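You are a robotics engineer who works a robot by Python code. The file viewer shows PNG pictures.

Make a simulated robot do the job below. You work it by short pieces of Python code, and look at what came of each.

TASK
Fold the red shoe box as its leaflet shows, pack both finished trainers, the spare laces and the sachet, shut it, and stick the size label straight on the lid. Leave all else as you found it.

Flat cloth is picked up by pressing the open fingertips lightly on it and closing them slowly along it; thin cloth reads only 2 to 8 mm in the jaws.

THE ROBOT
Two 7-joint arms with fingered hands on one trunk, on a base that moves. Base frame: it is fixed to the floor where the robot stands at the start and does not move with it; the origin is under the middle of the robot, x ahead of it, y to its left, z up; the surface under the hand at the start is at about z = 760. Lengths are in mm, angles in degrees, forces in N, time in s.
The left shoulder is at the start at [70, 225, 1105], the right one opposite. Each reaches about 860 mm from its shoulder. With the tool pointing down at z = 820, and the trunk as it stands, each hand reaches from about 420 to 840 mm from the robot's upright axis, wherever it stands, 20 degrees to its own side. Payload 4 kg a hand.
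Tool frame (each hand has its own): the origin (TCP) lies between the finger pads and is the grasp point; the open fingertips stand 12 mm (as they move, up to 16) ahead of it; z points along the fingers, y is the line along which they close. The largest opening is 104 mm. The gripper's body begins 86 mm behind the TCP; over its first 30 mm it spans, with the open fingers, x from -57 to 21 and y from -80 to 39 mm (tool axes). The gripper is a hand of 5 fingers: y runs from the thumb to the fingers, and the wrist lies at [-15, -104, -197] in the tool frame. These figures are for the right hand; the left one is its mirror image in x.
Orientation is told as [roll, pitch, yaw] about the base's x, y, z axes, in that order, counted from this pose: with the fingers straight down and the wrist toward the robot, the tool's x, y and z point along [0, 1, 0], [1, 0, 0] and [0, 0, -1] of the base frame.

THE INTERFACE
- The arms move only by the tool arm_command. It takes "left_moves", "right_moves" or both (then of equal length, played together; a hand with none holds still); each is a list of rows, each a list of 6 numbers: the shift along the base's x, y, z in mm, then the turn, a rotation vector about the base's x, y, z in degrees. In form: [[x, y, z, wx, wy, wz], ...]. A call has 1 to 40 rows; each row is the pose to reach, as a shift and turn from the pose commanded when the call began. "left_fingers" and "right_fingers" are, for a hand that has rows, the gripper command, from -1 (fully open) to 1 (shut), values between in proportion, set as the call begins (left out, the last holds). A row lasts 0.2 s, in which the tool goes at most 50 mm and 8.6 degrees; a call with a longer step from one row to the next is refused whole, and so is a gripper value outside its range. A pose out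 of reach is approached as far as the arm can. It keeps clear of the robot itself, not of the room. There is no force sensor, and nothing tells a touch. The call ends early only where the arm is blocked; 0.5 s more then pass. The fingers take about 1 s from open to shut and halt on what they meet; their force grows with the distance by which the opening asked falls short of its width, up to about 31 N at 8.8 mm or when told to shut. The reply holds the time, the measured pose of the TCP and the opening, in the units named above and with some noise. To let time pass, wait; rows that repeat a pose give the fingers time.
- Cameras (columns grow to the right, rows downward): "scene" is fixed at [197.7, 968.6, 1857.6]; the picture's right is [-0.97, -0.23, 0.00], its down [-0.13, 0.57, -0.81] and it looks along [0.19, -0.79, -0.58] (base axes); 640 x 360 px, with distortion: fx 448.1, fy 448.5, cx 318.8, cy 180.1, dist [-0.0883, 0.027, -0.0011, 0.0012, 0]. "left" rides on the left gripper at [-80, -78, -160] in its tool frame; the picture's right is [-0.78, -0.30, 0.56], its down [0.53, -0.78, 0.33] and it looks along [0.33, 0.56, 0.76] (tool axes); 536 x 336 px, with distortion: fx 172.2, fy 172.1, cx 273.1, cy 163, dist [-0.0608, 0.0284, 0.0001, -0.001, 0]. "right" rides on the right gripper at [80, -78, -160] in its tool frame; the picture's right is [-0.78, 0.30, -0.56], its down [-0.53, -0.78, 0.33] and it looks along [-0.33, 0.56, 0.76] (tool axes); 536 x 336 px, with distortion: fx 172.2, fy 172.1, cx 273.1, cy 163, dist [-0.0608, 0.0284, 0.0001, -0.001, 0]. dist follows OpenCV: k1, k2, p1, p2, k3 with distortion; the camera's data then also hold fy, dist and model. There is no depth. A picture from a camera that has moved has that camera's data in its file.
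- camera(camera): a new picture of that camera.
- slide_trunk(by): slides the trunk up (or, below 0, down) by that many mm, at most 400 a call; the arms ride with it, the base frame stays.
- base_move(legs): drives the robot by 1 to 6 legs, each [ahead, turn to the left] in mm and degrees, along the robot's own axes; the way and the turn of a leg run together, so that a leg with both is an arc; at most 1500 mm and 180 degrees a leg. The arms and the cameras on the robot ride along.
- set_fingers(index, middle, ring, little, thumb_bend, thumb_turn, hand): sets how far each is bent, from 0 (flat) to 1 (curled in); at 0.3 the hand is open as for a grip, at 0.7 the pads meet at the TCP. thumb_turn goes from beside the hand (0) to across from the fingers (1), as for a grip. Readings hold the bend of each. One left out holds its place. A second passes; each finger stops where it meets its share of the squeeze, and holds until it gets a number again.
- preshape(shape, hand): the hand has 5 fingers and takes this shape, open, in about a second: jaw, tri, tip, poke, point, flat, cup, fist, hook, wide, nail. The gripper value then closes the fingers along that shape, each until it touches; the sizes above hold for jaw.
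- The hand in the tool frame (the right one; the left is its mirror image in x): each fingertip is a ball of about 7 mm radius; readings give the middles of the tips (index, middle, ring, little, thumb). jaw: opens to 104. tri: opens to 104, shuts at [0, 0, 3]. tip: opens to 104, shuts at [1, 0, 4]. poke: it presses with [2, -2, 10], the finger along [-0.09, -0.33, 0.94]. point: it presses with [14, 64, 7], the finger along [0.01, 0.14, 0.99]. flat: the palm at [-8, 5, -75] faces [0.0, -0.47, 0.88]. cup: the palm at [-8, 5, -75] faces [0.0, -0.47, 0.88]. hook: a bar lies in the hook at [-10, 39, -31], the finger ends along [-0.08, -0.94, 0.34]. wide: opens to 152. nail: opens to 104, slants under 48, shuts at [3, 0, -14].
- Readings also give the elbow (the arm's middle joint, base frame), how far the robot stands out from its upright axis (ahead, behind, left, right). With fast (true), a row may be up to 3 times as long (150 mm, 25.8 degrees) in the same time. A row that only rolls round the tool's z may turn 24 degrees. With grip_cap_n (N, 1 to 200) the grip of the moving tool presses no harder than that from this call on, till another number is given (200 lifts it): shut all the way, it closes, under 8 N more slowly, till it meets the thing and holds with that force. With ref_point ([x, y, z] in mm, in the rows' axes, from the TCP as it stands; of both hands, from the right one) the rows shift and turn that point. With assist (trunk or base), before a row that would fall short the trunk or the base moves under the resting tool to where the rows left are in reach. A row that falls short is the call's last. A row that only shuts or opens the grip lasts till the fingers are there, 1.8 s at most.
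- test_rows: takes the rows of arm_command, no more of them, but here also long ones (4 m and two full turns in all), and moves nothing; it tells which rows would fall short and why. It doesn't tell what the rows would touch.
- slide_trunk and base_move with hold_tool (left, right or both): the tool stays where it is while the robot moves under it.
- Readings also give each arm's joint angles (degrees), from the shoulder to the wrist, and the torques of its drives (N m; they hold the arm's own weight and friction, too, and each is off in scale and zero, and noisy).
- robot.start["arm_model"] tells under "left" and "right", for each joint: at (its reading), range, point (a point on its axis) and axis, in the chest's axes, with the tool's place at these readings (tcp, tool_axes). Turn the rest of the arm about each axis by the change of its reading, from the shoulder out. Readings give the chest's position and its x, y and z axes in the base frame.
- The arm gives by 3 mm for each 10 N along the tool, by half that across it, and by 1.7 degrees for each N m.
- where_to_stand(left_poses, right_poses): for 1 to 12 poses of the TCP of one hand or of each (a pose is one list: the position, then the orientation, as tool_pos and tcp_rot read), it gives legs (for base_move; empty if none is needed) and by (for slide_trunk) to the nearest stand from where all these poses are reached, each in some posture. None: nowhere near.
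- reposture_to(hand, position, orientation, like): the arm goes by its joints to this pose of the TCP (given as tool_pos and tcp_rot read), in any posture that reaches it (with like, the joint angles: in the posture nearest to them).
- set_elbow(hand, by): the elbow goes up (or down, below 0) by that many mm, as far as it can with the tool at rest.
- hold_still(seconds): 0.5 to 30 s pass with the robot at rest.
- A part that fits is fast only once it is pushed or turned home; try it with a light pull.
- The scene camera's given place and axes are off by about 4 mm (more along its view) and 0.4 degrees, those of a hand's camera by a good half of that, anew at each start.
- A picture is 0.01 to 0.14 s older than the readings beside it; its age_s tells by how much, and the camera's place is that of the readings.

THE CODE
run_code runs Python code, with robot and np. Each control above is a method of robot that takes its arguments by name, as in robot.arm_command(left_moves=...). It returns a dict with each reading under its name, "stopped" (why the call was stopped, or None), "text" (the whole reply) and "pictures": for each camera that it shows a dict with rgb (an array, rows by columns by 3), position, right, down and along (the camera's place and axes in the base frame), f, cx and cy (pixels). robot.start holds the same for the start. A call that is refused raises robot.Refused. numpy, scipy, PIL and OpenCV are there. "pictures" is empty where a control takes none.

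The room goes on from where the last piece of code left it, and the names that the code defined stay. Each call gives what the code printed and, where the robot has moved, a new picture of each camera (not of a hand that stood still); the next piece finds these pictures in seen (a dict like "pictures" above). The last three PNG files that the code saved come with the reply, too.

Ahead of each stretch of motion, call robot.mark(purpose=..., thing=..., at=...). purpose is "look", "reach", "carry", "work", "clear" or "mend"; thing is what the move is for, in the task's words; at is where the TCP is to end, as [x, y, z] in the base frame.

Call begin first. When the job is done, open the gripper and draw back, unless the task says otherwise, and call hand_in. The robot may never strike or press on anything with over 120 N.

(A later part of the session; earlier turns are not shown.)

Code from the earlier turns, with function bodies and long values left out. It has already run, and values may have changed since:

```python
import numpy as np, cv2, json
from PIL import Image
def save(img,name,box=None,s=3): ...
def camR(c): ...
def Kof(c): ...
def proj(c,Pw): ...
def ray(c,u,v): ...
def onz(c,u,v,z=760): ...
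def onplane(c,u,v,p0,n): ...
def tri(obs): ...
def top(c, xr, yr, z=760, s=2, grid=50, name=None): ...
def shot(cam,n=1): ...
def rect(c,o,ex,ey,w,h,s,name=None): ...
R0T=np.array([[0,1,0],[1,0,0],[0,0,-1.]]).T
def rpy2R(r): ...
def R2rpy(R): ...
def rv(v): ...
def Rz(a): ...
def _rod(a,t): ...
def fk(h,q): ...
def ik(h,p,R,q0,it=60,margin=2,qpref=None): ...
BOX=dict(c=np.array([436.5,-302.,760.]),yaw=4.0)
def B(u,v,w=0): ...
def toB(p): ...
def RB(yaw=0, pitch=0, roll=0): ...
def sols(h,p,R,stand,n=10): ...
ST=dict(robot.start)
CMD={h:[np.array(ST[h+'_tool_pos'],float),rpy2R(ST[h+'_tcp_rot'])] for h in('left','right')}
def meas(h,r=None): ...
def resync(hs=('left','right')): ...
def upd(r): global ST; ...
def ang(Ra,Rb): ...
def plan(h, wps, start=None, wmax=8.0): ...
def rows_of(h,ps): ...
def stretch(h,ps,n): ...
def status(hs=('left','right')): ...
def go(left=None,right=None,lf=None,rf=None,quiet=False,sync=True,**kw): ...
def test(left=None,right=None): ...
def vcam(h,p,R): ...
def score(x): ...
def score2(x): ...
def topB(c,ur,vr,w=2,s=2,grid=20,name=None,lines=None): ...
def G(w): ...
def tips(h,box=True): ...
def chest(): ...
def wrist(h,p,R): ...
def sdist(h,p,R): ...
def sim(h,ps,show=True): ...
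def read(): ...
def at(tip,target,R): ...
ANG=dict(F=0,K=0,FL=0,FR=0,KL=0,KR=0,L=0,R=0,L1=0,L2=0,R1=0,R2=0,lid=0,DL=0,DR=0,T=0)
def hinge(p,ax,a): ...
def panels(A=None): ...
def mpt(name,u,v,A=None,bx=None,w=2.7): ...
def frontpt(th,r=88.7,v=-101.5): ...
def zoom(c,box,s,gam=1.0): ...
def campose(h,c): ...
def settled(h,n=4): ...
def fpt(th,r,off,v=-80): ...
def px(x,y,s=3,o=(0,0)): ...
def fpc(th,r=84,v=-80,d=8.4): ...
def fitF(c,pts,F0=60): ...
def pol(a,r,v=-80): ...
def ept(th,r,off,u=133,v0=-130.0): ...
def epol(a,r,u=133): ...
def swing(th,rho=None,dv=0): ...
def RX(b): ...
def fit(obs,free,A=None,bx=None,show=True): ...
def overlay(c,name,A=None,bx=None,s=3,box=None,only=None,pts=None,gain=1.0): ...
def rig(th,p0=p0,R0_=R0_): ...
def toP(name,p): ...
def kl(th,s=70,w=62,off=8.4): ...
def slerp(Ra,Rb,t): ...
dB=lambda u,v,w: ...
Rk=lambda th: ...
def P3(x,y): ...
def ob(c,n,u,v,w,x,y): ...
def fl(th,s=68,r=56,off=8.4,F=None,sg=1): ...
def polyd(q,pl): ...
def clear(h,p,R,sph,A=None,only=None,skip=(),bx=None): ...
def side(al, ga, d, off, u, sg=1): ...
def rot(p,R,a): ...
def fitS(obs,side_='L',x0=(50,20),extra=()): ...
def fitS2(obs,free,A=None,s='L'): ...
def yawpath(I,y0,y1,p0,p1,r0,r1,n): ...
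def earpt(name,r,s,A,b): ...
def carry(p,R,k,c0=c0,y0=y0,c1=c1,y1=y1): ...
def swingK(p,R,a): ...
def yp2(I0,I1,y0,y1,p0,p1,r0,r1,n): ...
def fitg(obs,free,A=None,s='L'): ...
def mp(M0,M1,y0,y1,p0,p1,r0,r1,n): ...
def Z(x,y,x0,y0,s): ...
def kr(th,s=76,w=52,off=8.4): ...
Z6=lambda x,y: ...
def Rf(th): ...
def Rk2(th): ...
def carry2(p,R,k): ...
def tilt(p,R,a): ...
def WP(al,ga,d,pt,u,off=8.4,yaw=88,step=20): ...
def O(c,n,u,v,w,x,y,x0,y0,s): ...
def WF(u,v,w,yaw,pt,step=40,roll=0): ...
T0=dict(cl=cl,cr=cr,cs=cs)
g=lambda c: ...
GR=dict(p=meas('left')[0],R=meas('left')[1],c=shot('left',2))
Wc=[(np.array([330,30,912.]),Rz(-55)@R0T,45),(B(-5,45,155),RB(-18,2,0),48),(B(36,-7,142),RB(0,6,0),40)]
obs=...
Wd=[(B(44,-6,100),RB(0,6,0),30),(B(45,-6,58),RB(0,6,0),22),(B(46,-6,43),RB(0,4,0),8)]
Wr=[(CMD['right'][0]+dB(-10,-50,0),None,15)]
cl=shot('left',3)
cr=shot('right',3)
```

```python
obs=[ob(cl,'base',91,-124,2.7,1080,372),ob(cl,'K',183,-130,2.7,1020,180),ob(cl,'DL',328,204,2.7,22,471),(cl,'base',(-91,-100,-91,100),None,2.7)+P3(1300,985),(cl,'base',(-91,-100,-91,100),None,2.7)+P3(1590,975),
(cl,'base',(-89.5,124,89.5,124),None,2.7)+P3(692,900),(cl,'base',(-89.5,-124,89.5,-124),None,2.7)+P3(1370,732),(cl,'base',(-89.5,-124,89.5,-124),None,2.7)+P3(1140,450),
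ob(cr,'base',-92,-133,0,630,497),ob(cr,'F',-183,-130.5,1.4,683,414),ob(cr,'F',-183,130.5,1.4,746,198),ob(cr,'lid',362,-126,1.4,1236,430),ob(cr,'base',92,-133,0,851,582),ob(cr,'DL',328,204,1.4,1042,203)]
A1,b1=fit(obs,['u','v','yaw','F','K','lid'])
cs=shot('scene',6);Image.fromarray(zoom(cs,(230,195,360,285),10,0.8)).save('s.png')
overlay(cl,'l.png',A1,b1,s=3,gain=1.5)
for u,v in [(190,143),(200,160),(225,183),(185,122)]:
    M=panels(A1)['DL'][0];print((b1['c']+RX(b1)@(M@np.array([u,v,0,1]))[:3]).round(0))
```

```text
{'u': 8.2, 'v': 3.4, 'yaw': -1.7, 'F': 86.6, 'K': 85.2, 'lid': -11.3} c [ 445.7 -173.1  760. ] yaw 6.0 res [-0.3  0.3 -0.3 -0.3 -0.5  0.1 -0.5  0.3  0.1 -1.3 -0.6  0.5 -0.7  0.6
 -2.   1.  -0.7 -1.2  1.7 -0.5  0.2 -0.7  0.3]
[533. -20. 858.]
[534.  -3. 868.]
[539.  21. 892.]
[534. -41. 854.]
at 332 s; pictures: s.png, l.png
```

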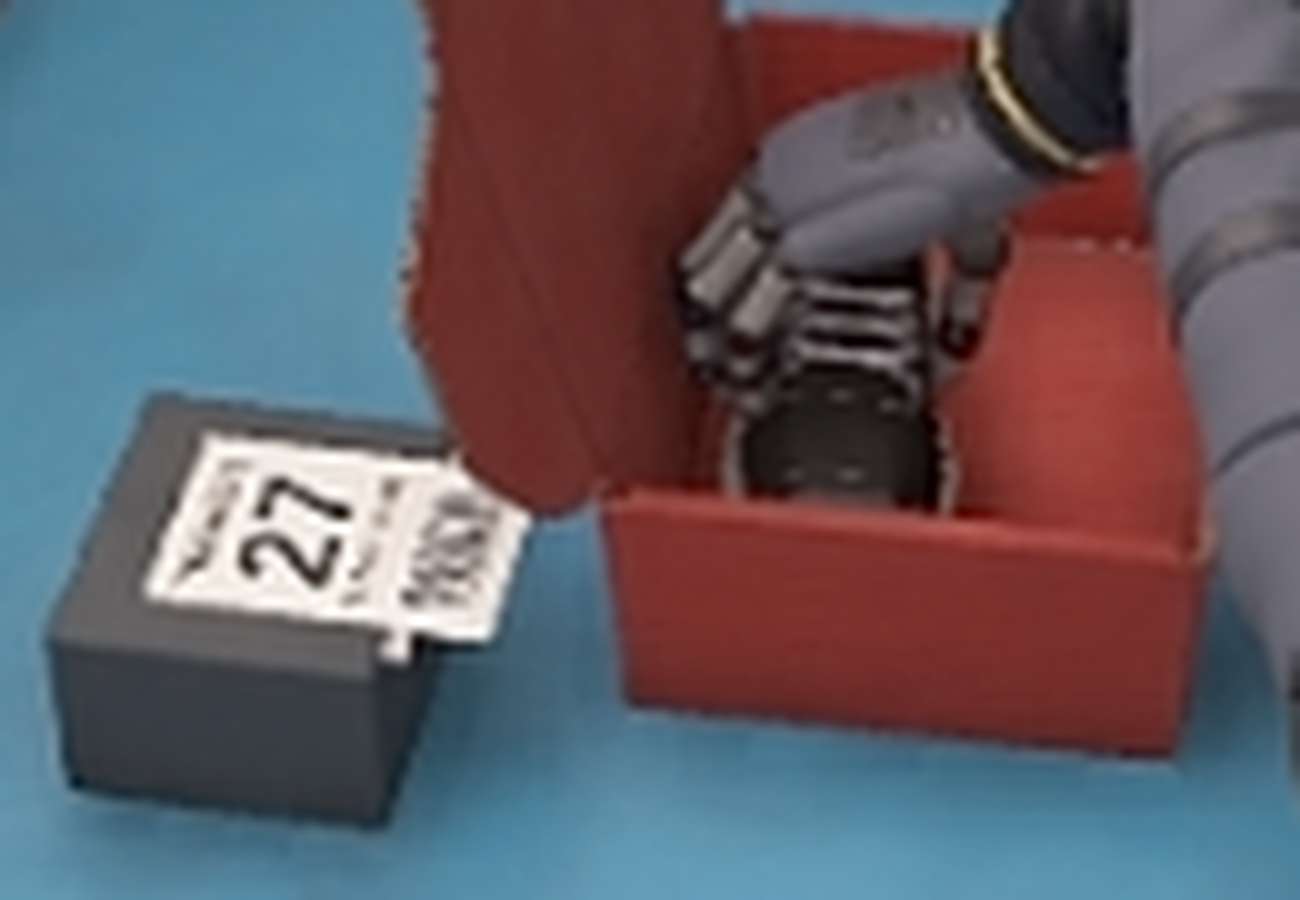

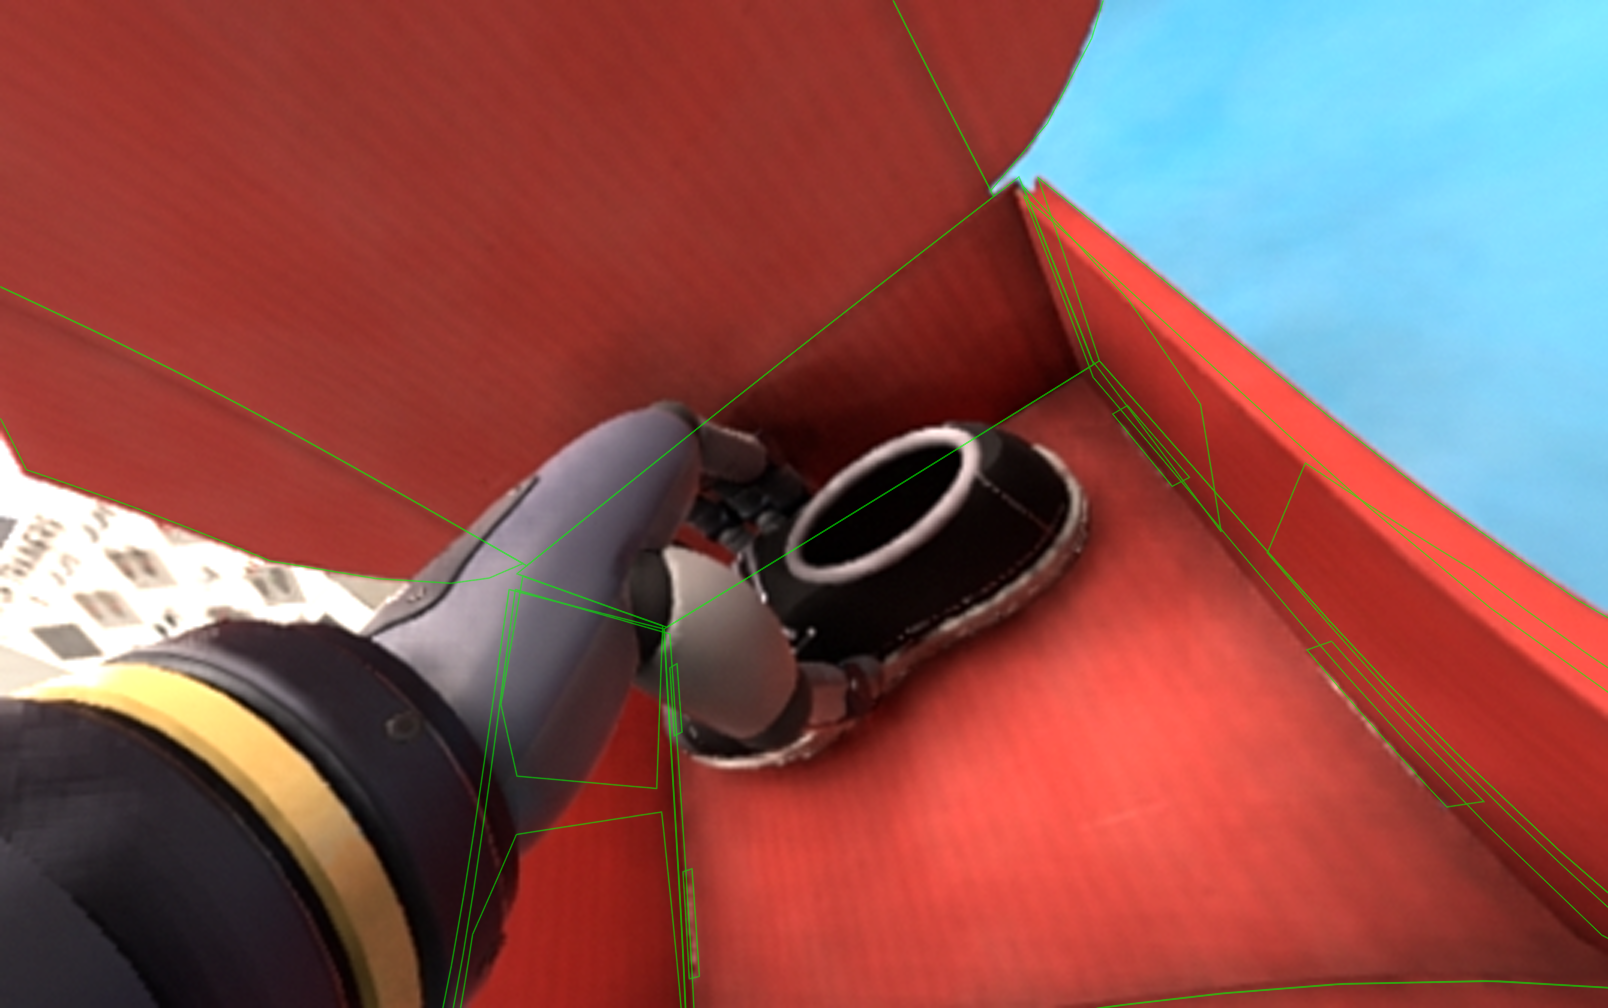

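```python
BOX['c']=np.r_[b1['c'][:2],760.];BOX['yaw']=b1['yaw'];ANG.update(F=86.5,K=85,lid=-11)
Wd=[(B(39,-8,52),RB(0,12,0),6),(B(43,-7,52),RB(0,13,0),5),(B(43,-7,49),RB(0,13,0),5)]
ps=plan('left',Wd,wmax=5);o=sim('left',ps,False);print(o[-1])
robot.mark(purpose='carry',thing='near trainer',at=Wd[-1][0].round().tolist())
go(left=ps)
robot.mark(purpose='clear',thing='near trainer',at=B(30,-7,150).round().tolist())
go(left=plan('left',[(B(42,-7,50),RB(0,13,0),0.6)]),lf=G(64));print(ST['left_fingertips'])
cl=shot('left',3);overlay(cl,'l.png',s=3,gain=1.5)
cs=shot('scene',6);Image.fromarray(zoom(cs,(260,180,390,285),10,0.8)).save('s.png')
```

```text
(463, 0, [45, 9, -75, 95, -3, -86, 76], [233, 113, 951])
left box [42.3 -7.4 50.8] pos [ 488.6 -176.   810.8] rpy [-0.1, -13.3, 6.2] err [-0.7 -0.4  1.8] 0.3 w 45.1 q [44, 9, -74, 95, -4, -86, 76] elb [232, 113, 947]
left box [41.2 -6.1 51.7] pos [ 487.3 -174.8  811.7] rpy [-0.1, -13.3, 6.2] err [-0.8  0.9  1.7] 0.3 w 67.6 q [44, 10, -74, 96, -4, -86, 76] elb [230, 112, 948]
[[-6.4, 39.2, 3.8], [10.5, 41.3, 3.7], [26.5, 39.8, -0.6], [43.1, 41.7, -12.6], [-0.4, -40.1, 3.2]]
at 335 s; pictures: scene, left, l.png, s.png
```

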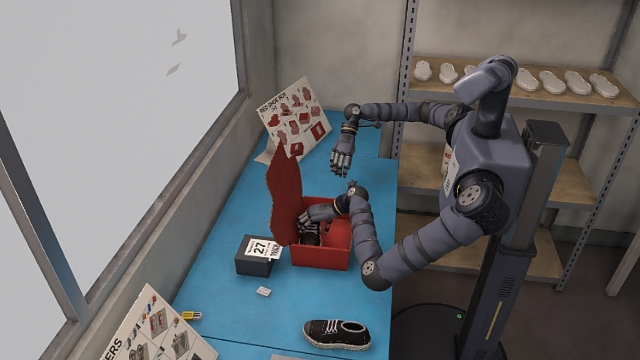

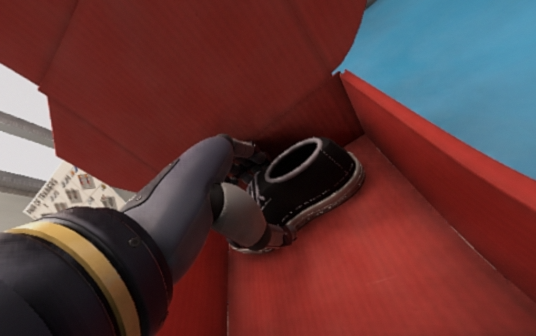

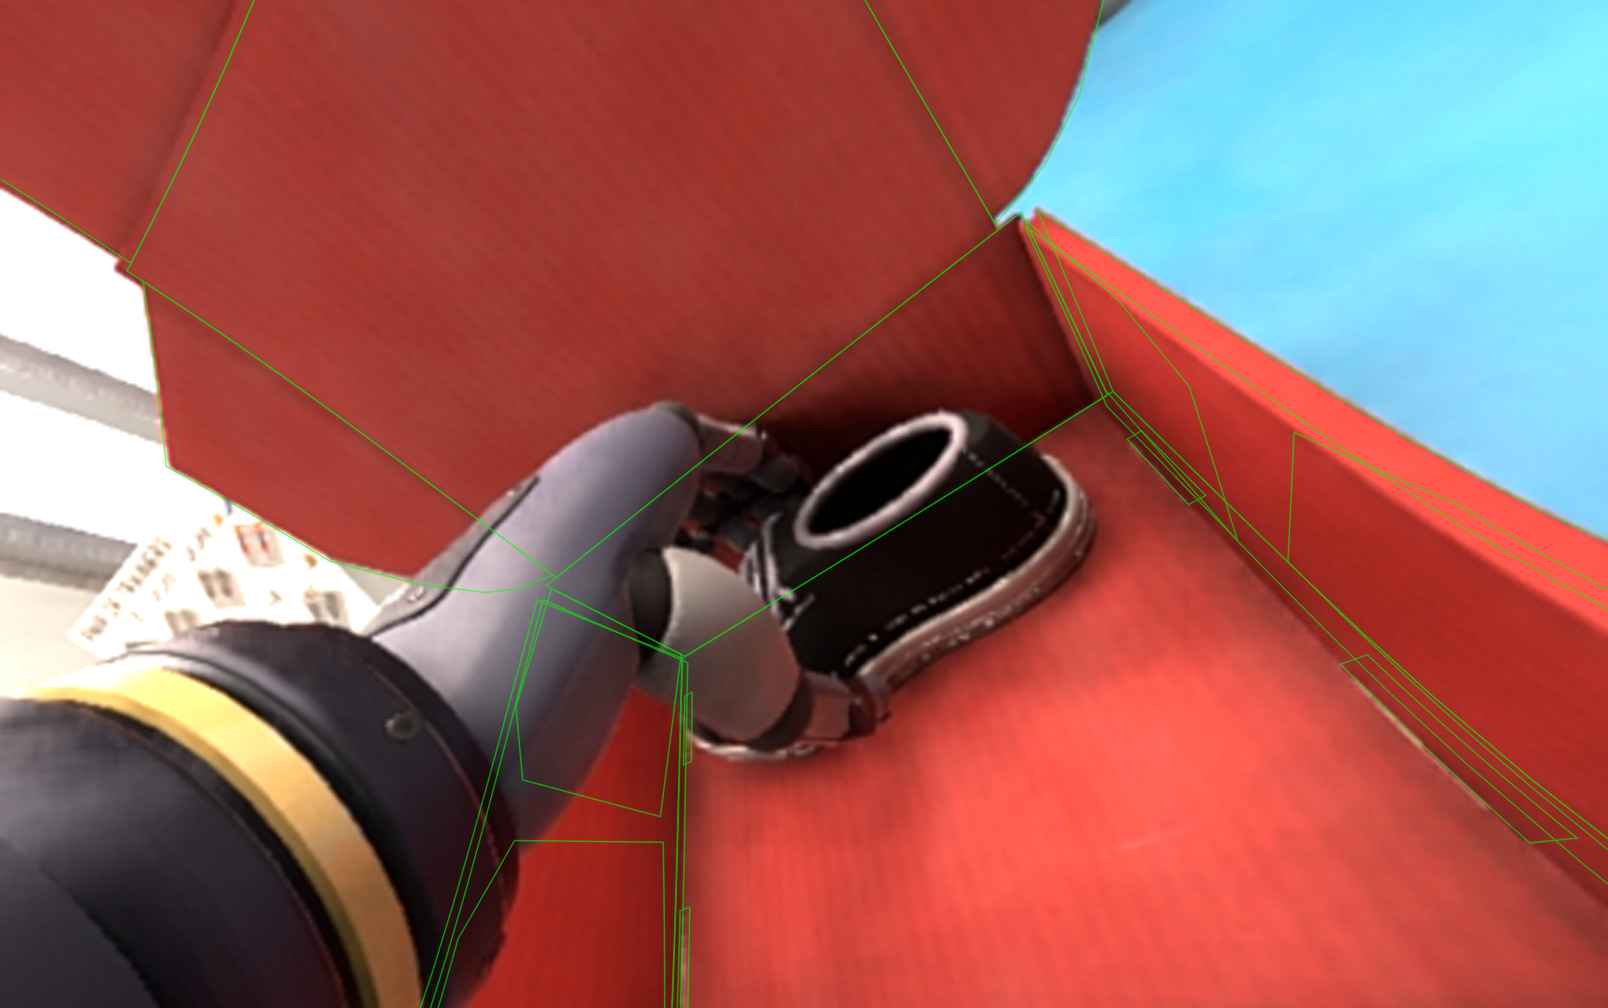

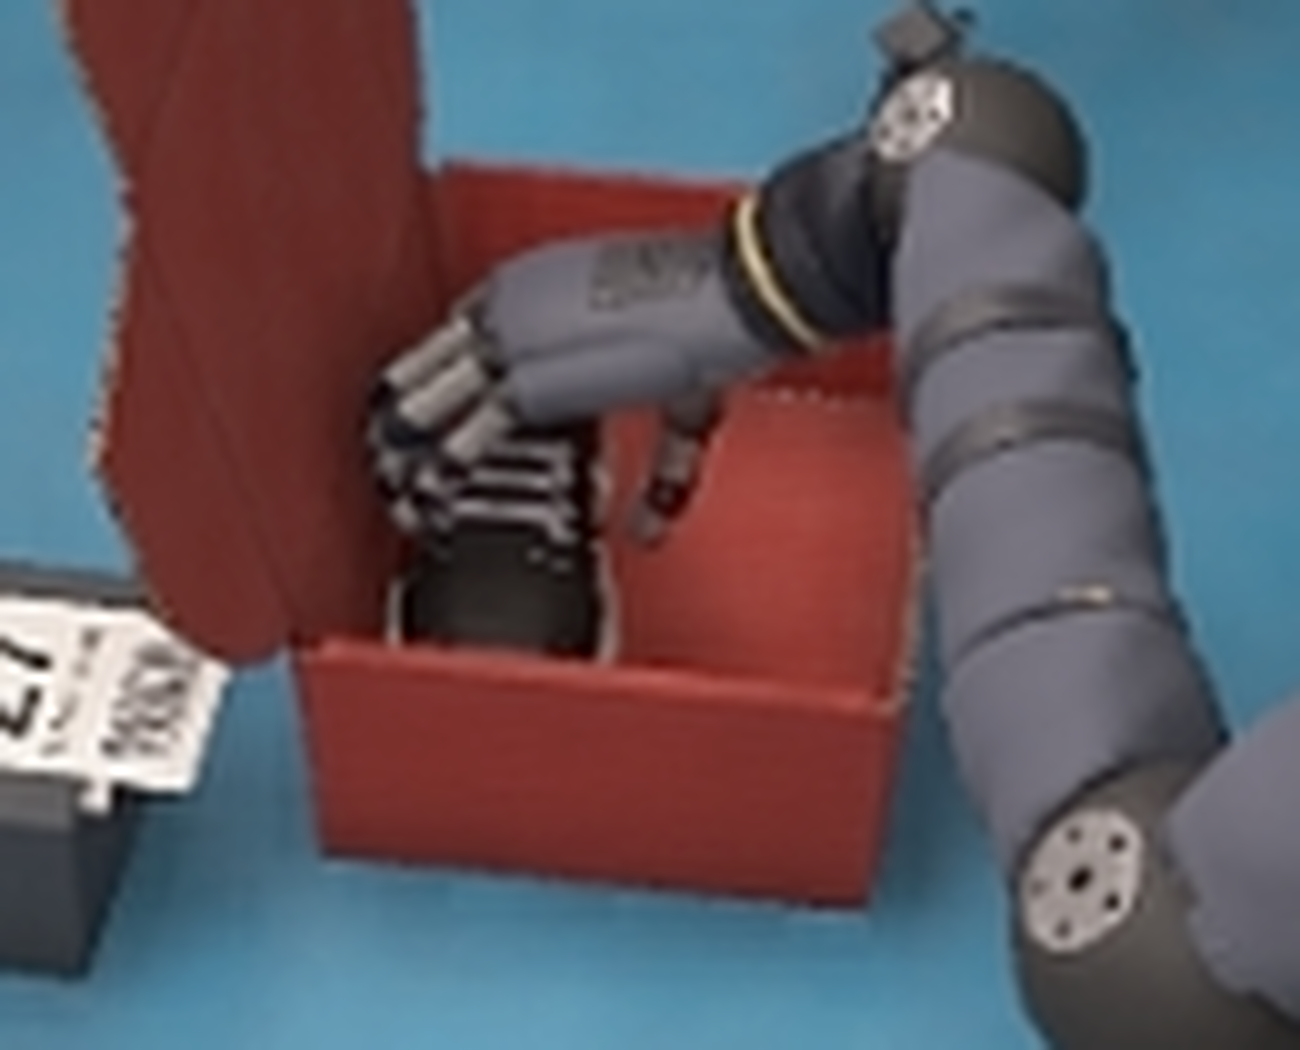

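```python
W=[(B(43,-7,80),RB(0,12,0),16),(B(36,-4,130),RB(-3,8,0),30),(B(-20,80,160),RB(-35,2,0),48),(np.array([345,120,915.]),Rz(-70)@R0T,48),(np.array([335,205,890.]),Rz(-88)@R0T,45)]
ps=plan('left',W);sim('left',ps)
robot.mark(purpose='clear',thing='near trainer',at=W[1][0].round().tolist())
n=len(plan('left',W[:2]))
go(left=ps[:n],quiet=True);cl1=shot('left',3)
robot.mark(purpose='reach',thing='far trainer',at=[322,219,798])
go(left=ps[n:],lf=G(88))
cl=shot('left',3);cr=shot('right',3);cs=shot('scene',5)
overlay(cl1,'l.png',s=3,gain=1.5)
a=top(g(cl),(200,450),(150,290),z=780,s=4,grid=25);b=top(g(T0['cl']),(200,450),(150,290),z=780,s=4,grid=25);c=top(g(GR['c']),(200,450),(150,290),z=780,s=4,grid=25)
Image.fromarray(np.hstack([a,b,c])).save('t.png');print(cl['position'])
```

```text
(457, 0, [45, 9, -73, 96, -2, -88, 75], [236, 113, 955])
(440, 0, [48, 9, -70, 101, 4, -93, 71], [249, 115, 969])
(408, 0, [50, 14, -66, 108, 14, -93, 63], [251, 144, 981])
(370, 0, [51, 24, -63, 117, 26, -88, 52], [237, 196, 992])
(345, 0, [51, 33, -60, 122, 39, -81, 40], [218, 243, 1009])
(329, 0, [49, 50, -55, 126, 57, -68, 19], [160, 315, 1041])
(338, 0, [46, 65, -53, 124, 79, -59, -10], [101, 361, 1082])
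(367, 0, [43, 75, -50, 117, 101, -61, -42], [56, 382, 1117])
(412, 0, [41, 77, -49, 107, 112, -68, -67], [47, 384, 1123])
(435, 0, [41, 77, -49, 102, 115, -74, -78], [47, 384, 1122])
left box [-73.2 387.4 131.3] pos [332.1 204.5 891.3] rpy [0.1, -0.4, -87.8] err [-2.9 -0.2  1.3] 0.5 w 89.6 q [38, 78, -46, 103, 115, -74, -77] elb [43, 385, 1122]
[ 248.2  281.  1050.7]
at 339 s; pictures: scene, left, l.png, t.png
```

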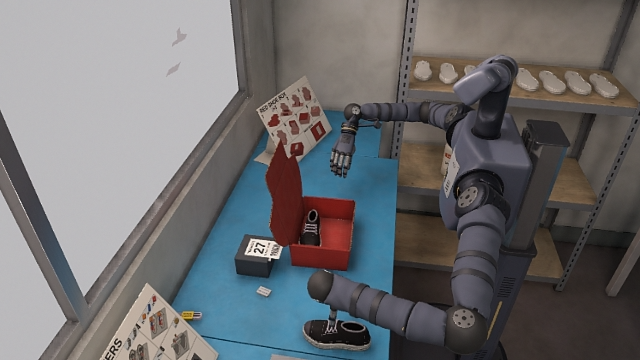

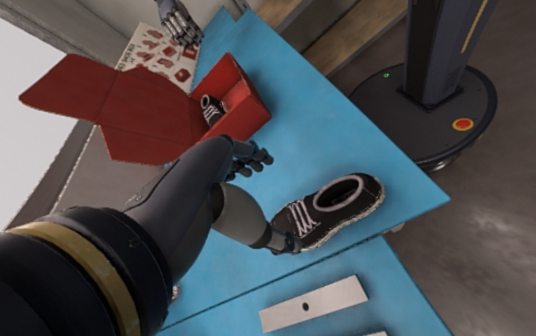

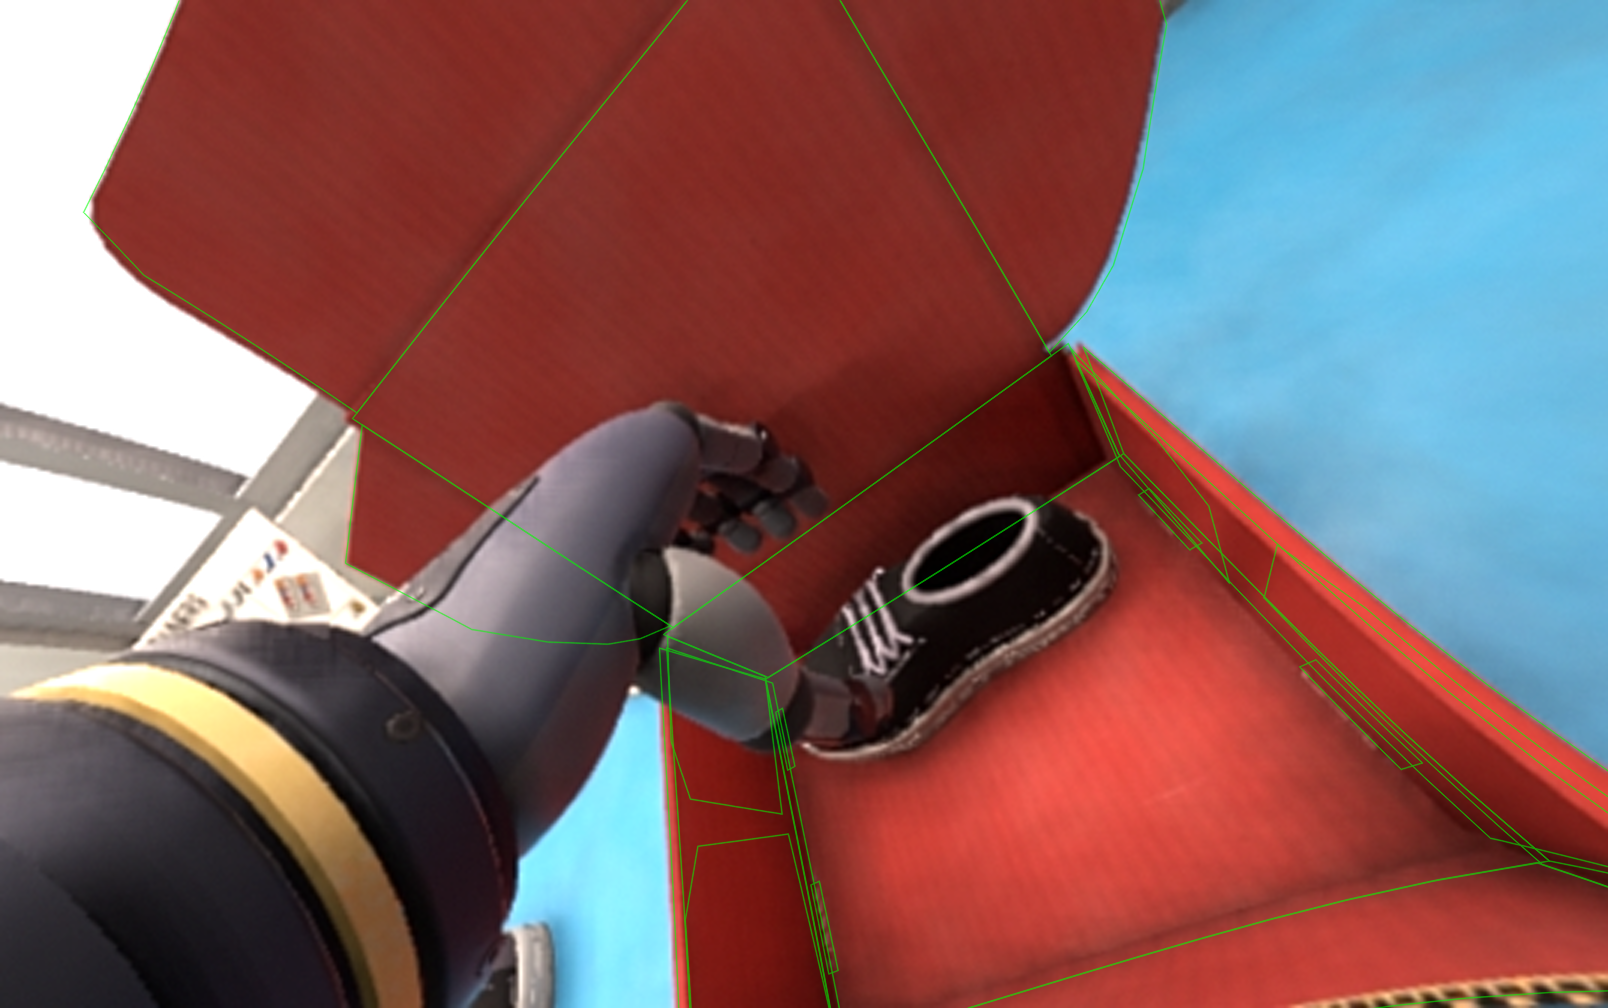

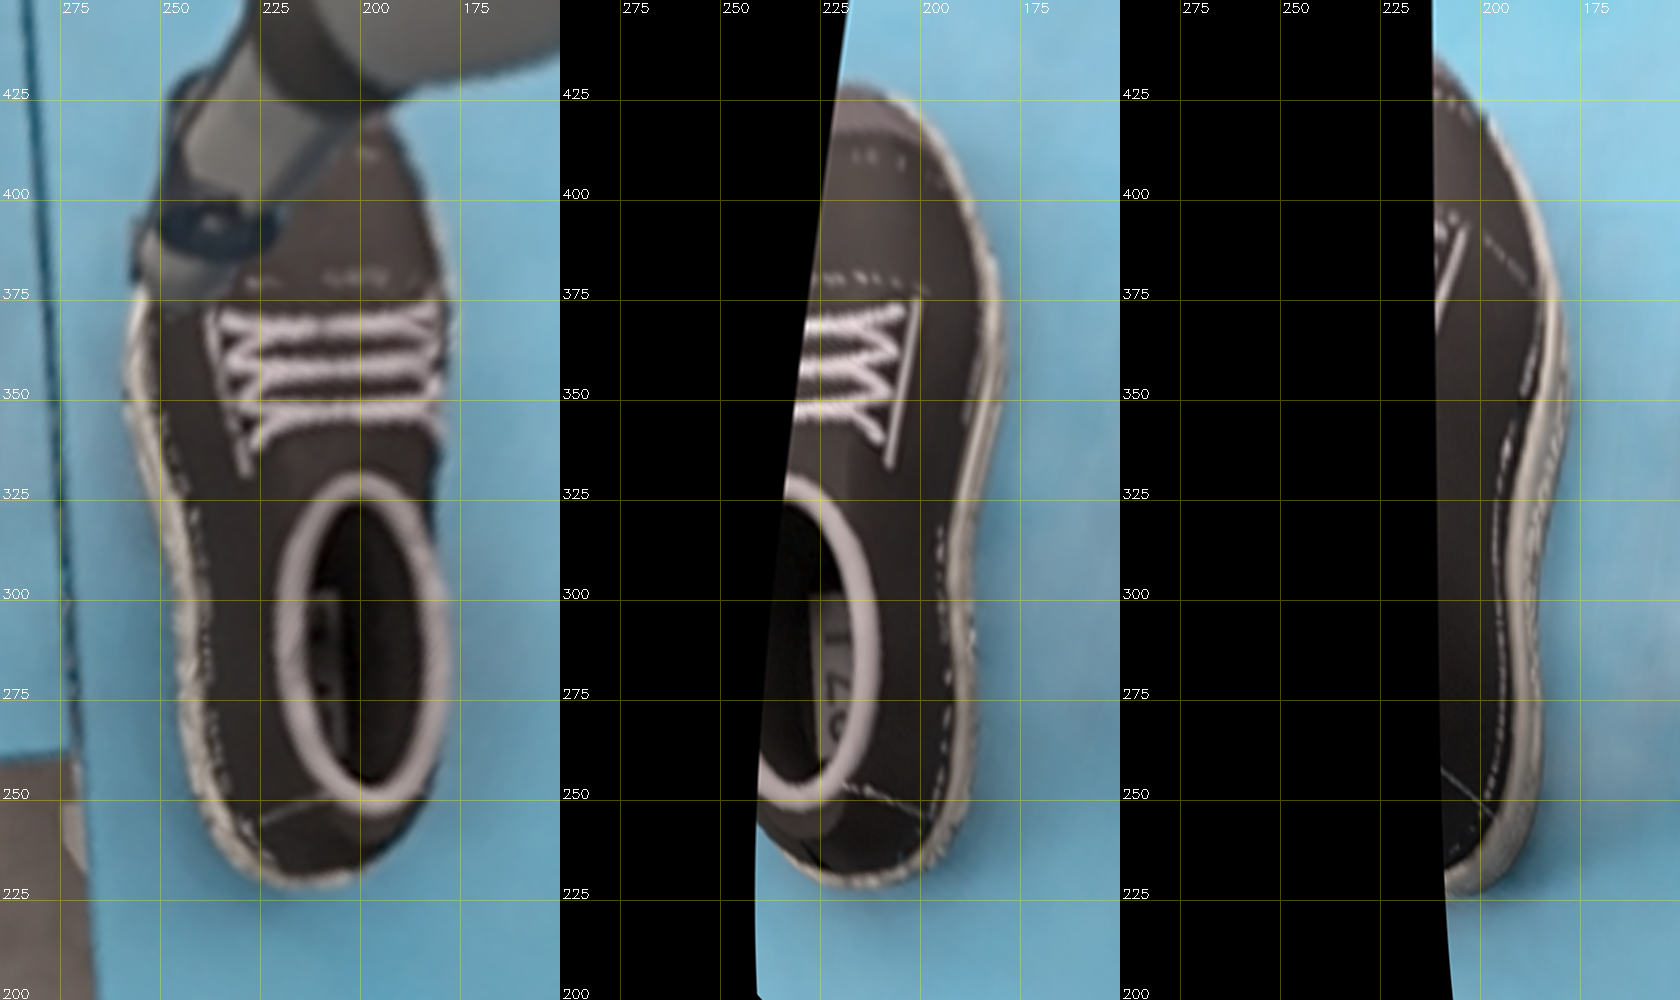

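```python
for p in [(840,755),(880,752),(915,735),(980,670),(1050,625),(1095,595),(1110,560)]: print(toB(onz(cl1,*P3(*p),782)).round(0))
print('front crease',[toB(onz(cl1,*P3(*p),762.7)).round(0) for p in [(1000,985),(1250,905),(1490,848)]],'back corner',toB(onz(cl1,*P3(1105,462),762.7)).round(0))
Rg=Rz(-87.5)@R0T
Wg=[(np.array([324,216,850.]),Rg,40),(np.array([321,218,797.]),Rg,27)]
go(left=plan('left',Wg))
go(left=[tuple(CMD['left'])],lf=1,grip_cap_n=22);print(ST['left_bend'],ST['left_fingertips'])
GR2=dict(p=meas('left')[0],R=meas('left')[1],c=shot('left',2))
Image.fromarray(zoom(GR2['c'],(150,60,450,336),4,0.7)).save('l.png')
```

```text
[17. 78. 22.]
[ 9. 54. 22.]
[ 8. 33. 22.]
[ 21. -12.  22.]
[ 24. -52.  22.]
[ 26. -77.  22.]
[ 36. -92.  22.]
front crease [array([-88.,  44.,   3.]), array([-88., -58.,   3.]), array([ -88., -125.,    3.])] back corner [  93. -123.    3.]
left box [-83.1 401.6  38.3] pos [320.8 217.6 798.3] rpy [0.0, -0.3, -87.2] err [-0.2 -0.4  1.3] 0.4 w 89.6 q [32, 75, -54, 96, 114, -64, -88] elb [44, 381, 1102]
left box [-84.  401.2  40.7] pos [319.9 217.1 800.7] rpy [0.1, -0.3, -87.3] err [-1.2 -0.8  3.7] 0.4 w 54.4 q [32, 75, -54, 96, 114, -64, -88] elb [44, 381, 1102]
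[0.52, 0.48, 0.45, 0.57, 0.47, 0.99] [[-5.6, 29.1, 4.5], [10.8, 34.9, 4.5], [26.8, 40.3, -0.5], [42.7, 27.4, -12.6], [0.0, -38.1, 2.4]]
at 343 s; pictures: scene, left, l.png
```

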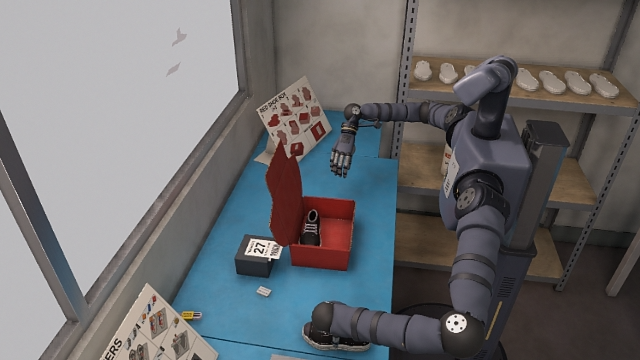

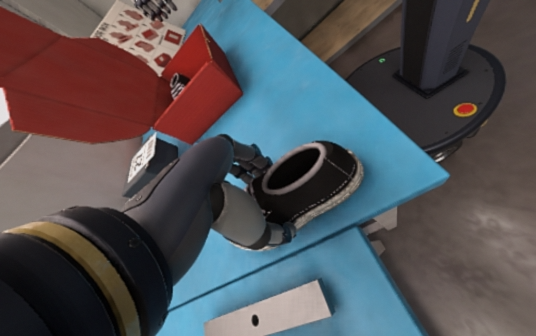

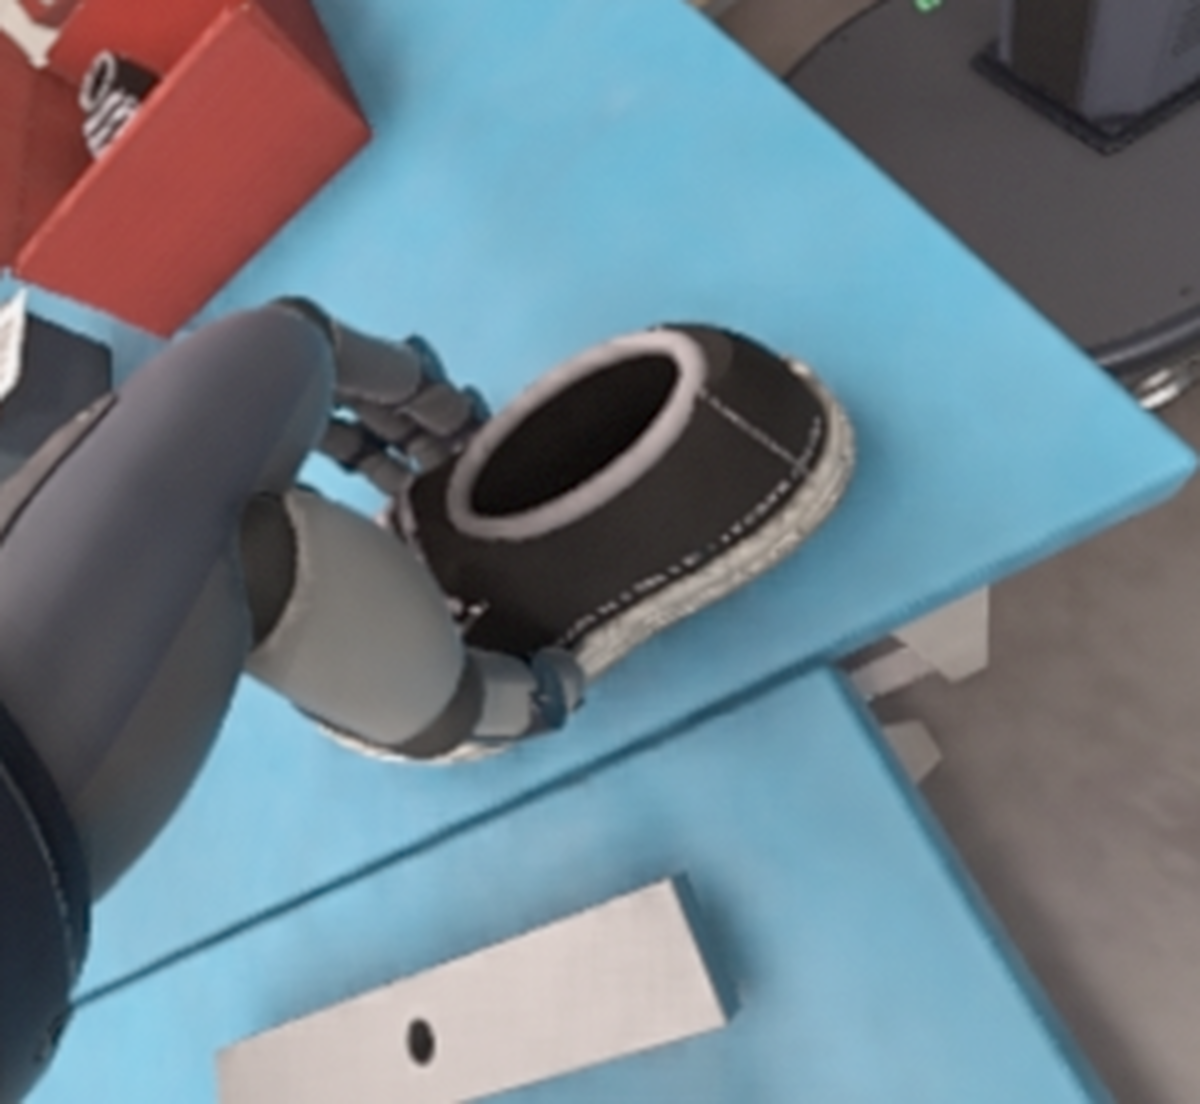

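```python
Wc=[(np.array([321,217,815.]),Rg,10),(np.array([323,205,868.]),Rg,30),(np.array([335,90,912.]),Rz(-62)@R0T,45),(B(-45,70,152),RB(-22,-1,0),45),(B(-35,-7,140),RB(0,-4,0),40)]
Wd=[(B(-35,-7,70),RB(0,-4,0),25),(B(-35,-7,44),RB(0,-4,0),13)]
ps=plan('left',Wc);pd=plan('left',Wd,start=Wc[-1][:2]);o=sim('left',ps+pd);r=test(left=ps+pd)
if 'every row' in r['text']:
    robot.mark(purpose='carry',thing='far trainer',at=Wd[-1][0].round().tolist())
    go(left=ps);print(ST['left_fingertips'])
    cl=shot('left',3);cr=shot('right',3)
    overlay(cl,'l.png',s=3,gain=1.5);overlay(cr,'r.png',s=3,gain=1.3)
```

```text
(455, 0, [33, 75, -53, 97, 114, -65, -87], [43, 381, 1103])
(439, 0, [35, 78, -52, 101, 115, -68, -83], [39, 384, 1116])
(403, 0, [38, 79, -51, 109, 112, -64, -68], [37, 386, 1126])
(354, 0, [41, 78, -51, 120, 100, -56, -41], [44, 385, 1123])
(315, 0, [45, 70, -53, 128, 78, -57, -6], [80, 372, 1096])
(300, 0, [48, 55, -57, 132, 55, -69, 26], [143, 332, 1049])
(313, 0, [51, 37, -62, 129, 39, -86, 48], [208, 260, 1012])
(352, 0, [53, 21, -66, 121, 28, -100, 64], [250, 180, 994])
(405, 0, [53, 7, -68, 109, 22, -109, 76], [269, 105, 988])
(416, 0, [50, 9, -72, 106, 19, -103, 77], [254, 113, 971])
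(428, 0, [47, 10, -74, 103, 16, -99, 78], [243, 116, 959])
(433, 0, [46, 10, -75, 102, 15, -97, 78], [240, 117, 955])
every row is in reach
left fingertips at the last pose, as now bent (base frame): [[442.0, -187.0, 799.0], [445.0, -169.0, 799.0], [449.0, -153.0, 802.0], [435.0, -138.0, 815.0], [374.0, -188.0, 805.0]]
left box [-33.2  -6.8 141.8] pos [ 413.4 -183.3  901.8] rpy [-0.1, 4.2, 6.3] err [1.8 0.2 1.8] 0.3 w 44.6 q [56, 8, -71, 109, 26, -108, 79] elb [275, 110, 1003]
[[-6.0, 29.9, 3.6], [11.4, 33.1, 4.0], [26.3, 35.9, -0.6], [42.3, 26.0, -12.6], [0.0, -33.8, 3.2]]
at 347 s; pictures: scene, left, l.png, r.png
```

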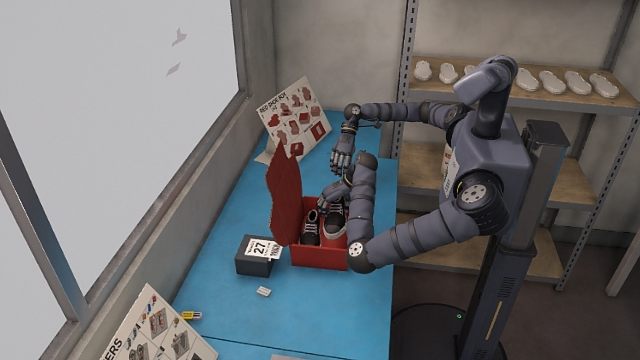

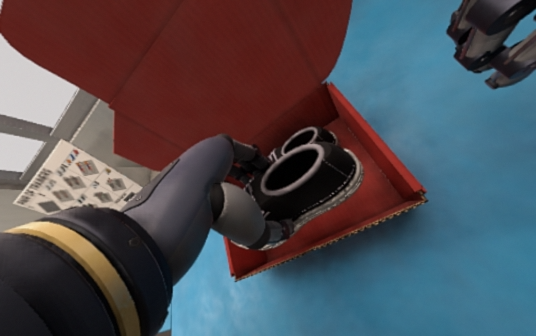

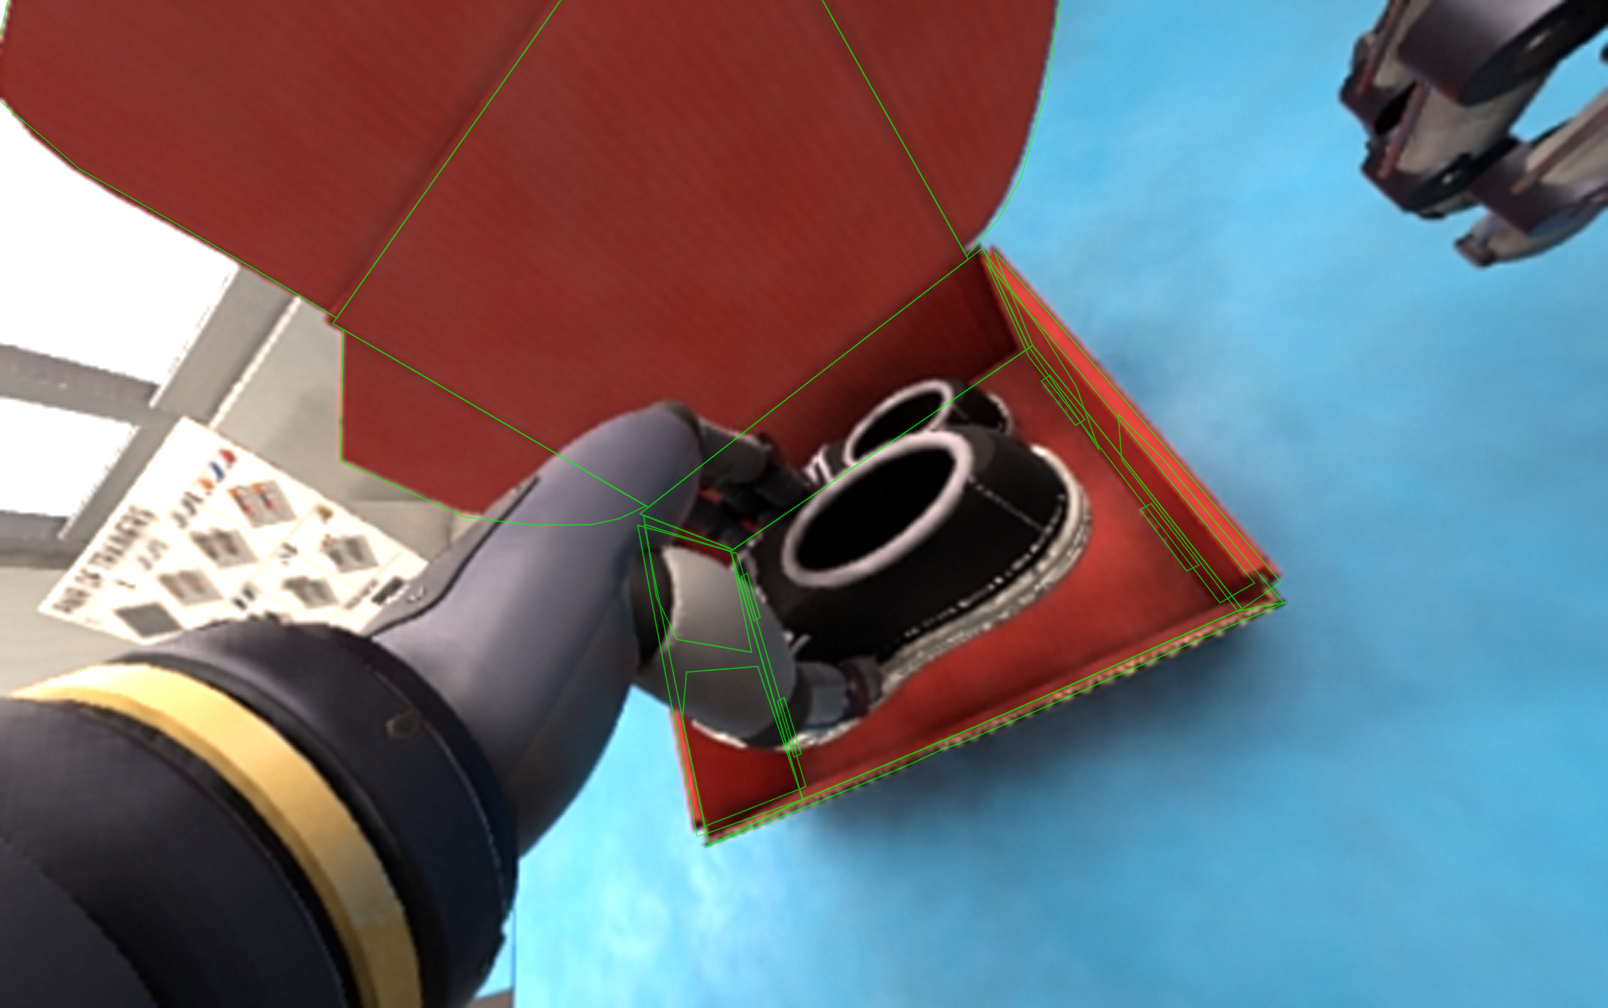

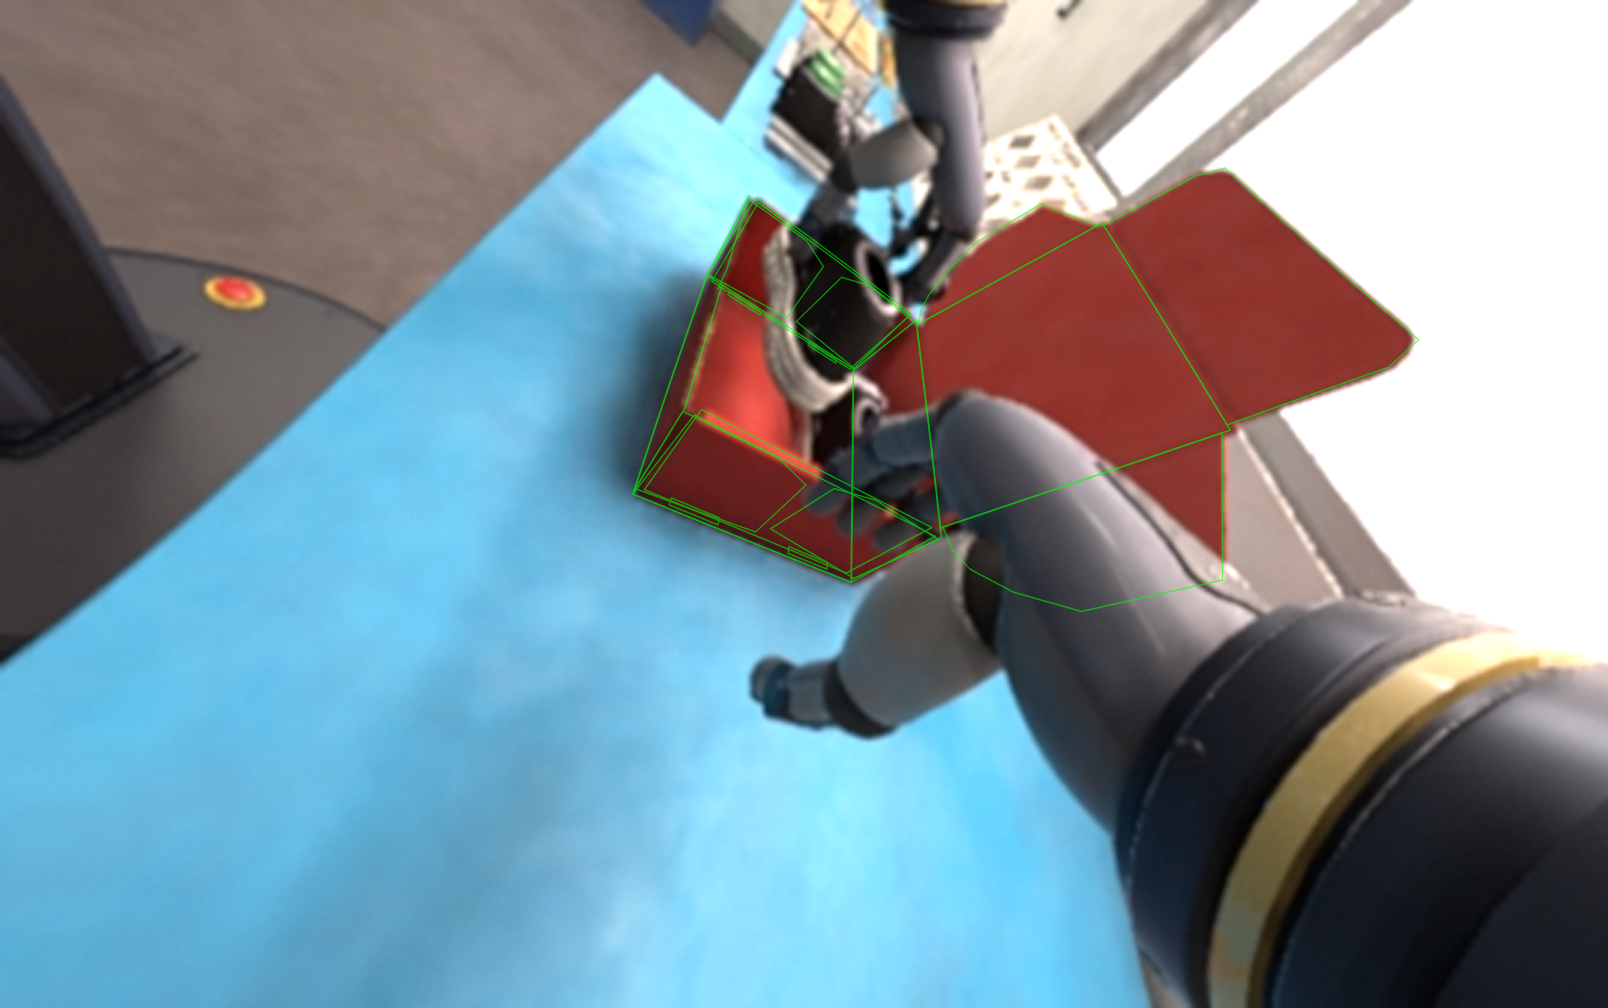

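```python
Wd=[(B(-35,-7,70),RB(0,-4,0),25),(B(-35,-7,43),RB(0,-3,0),13)]
go(left=plan('left',Wd));print(ST['left_fingertips'])
cl=shot('left',3);cs=shot('scene',5)
overlay(cl,'l.png',s=3,gain=1.5);Image.fromarray(zoom(cs,(260,180,390,285),10,0.8)).save('s.png')
```

```text
left box [-34.1  -9.   44.2] pos [ 412.8 -185.6  804.2] rpy [0.3, 3.0, 6.1] err [ 0.9 -2.   1.2] 0.3 w 44.6 q [52, 11, -82, 102, 19, -95, 84] elb [256, 124, 981]
[[-6.0, 29.9, 3.6], [9.8, 33.2, 4.1], [26.3, 35.9, -0.6], [42.3, 26.0, -12.6], [0.0, -33.8, 3.2]]
at 348 s; pictures: scene, left, l.png, s.png
```

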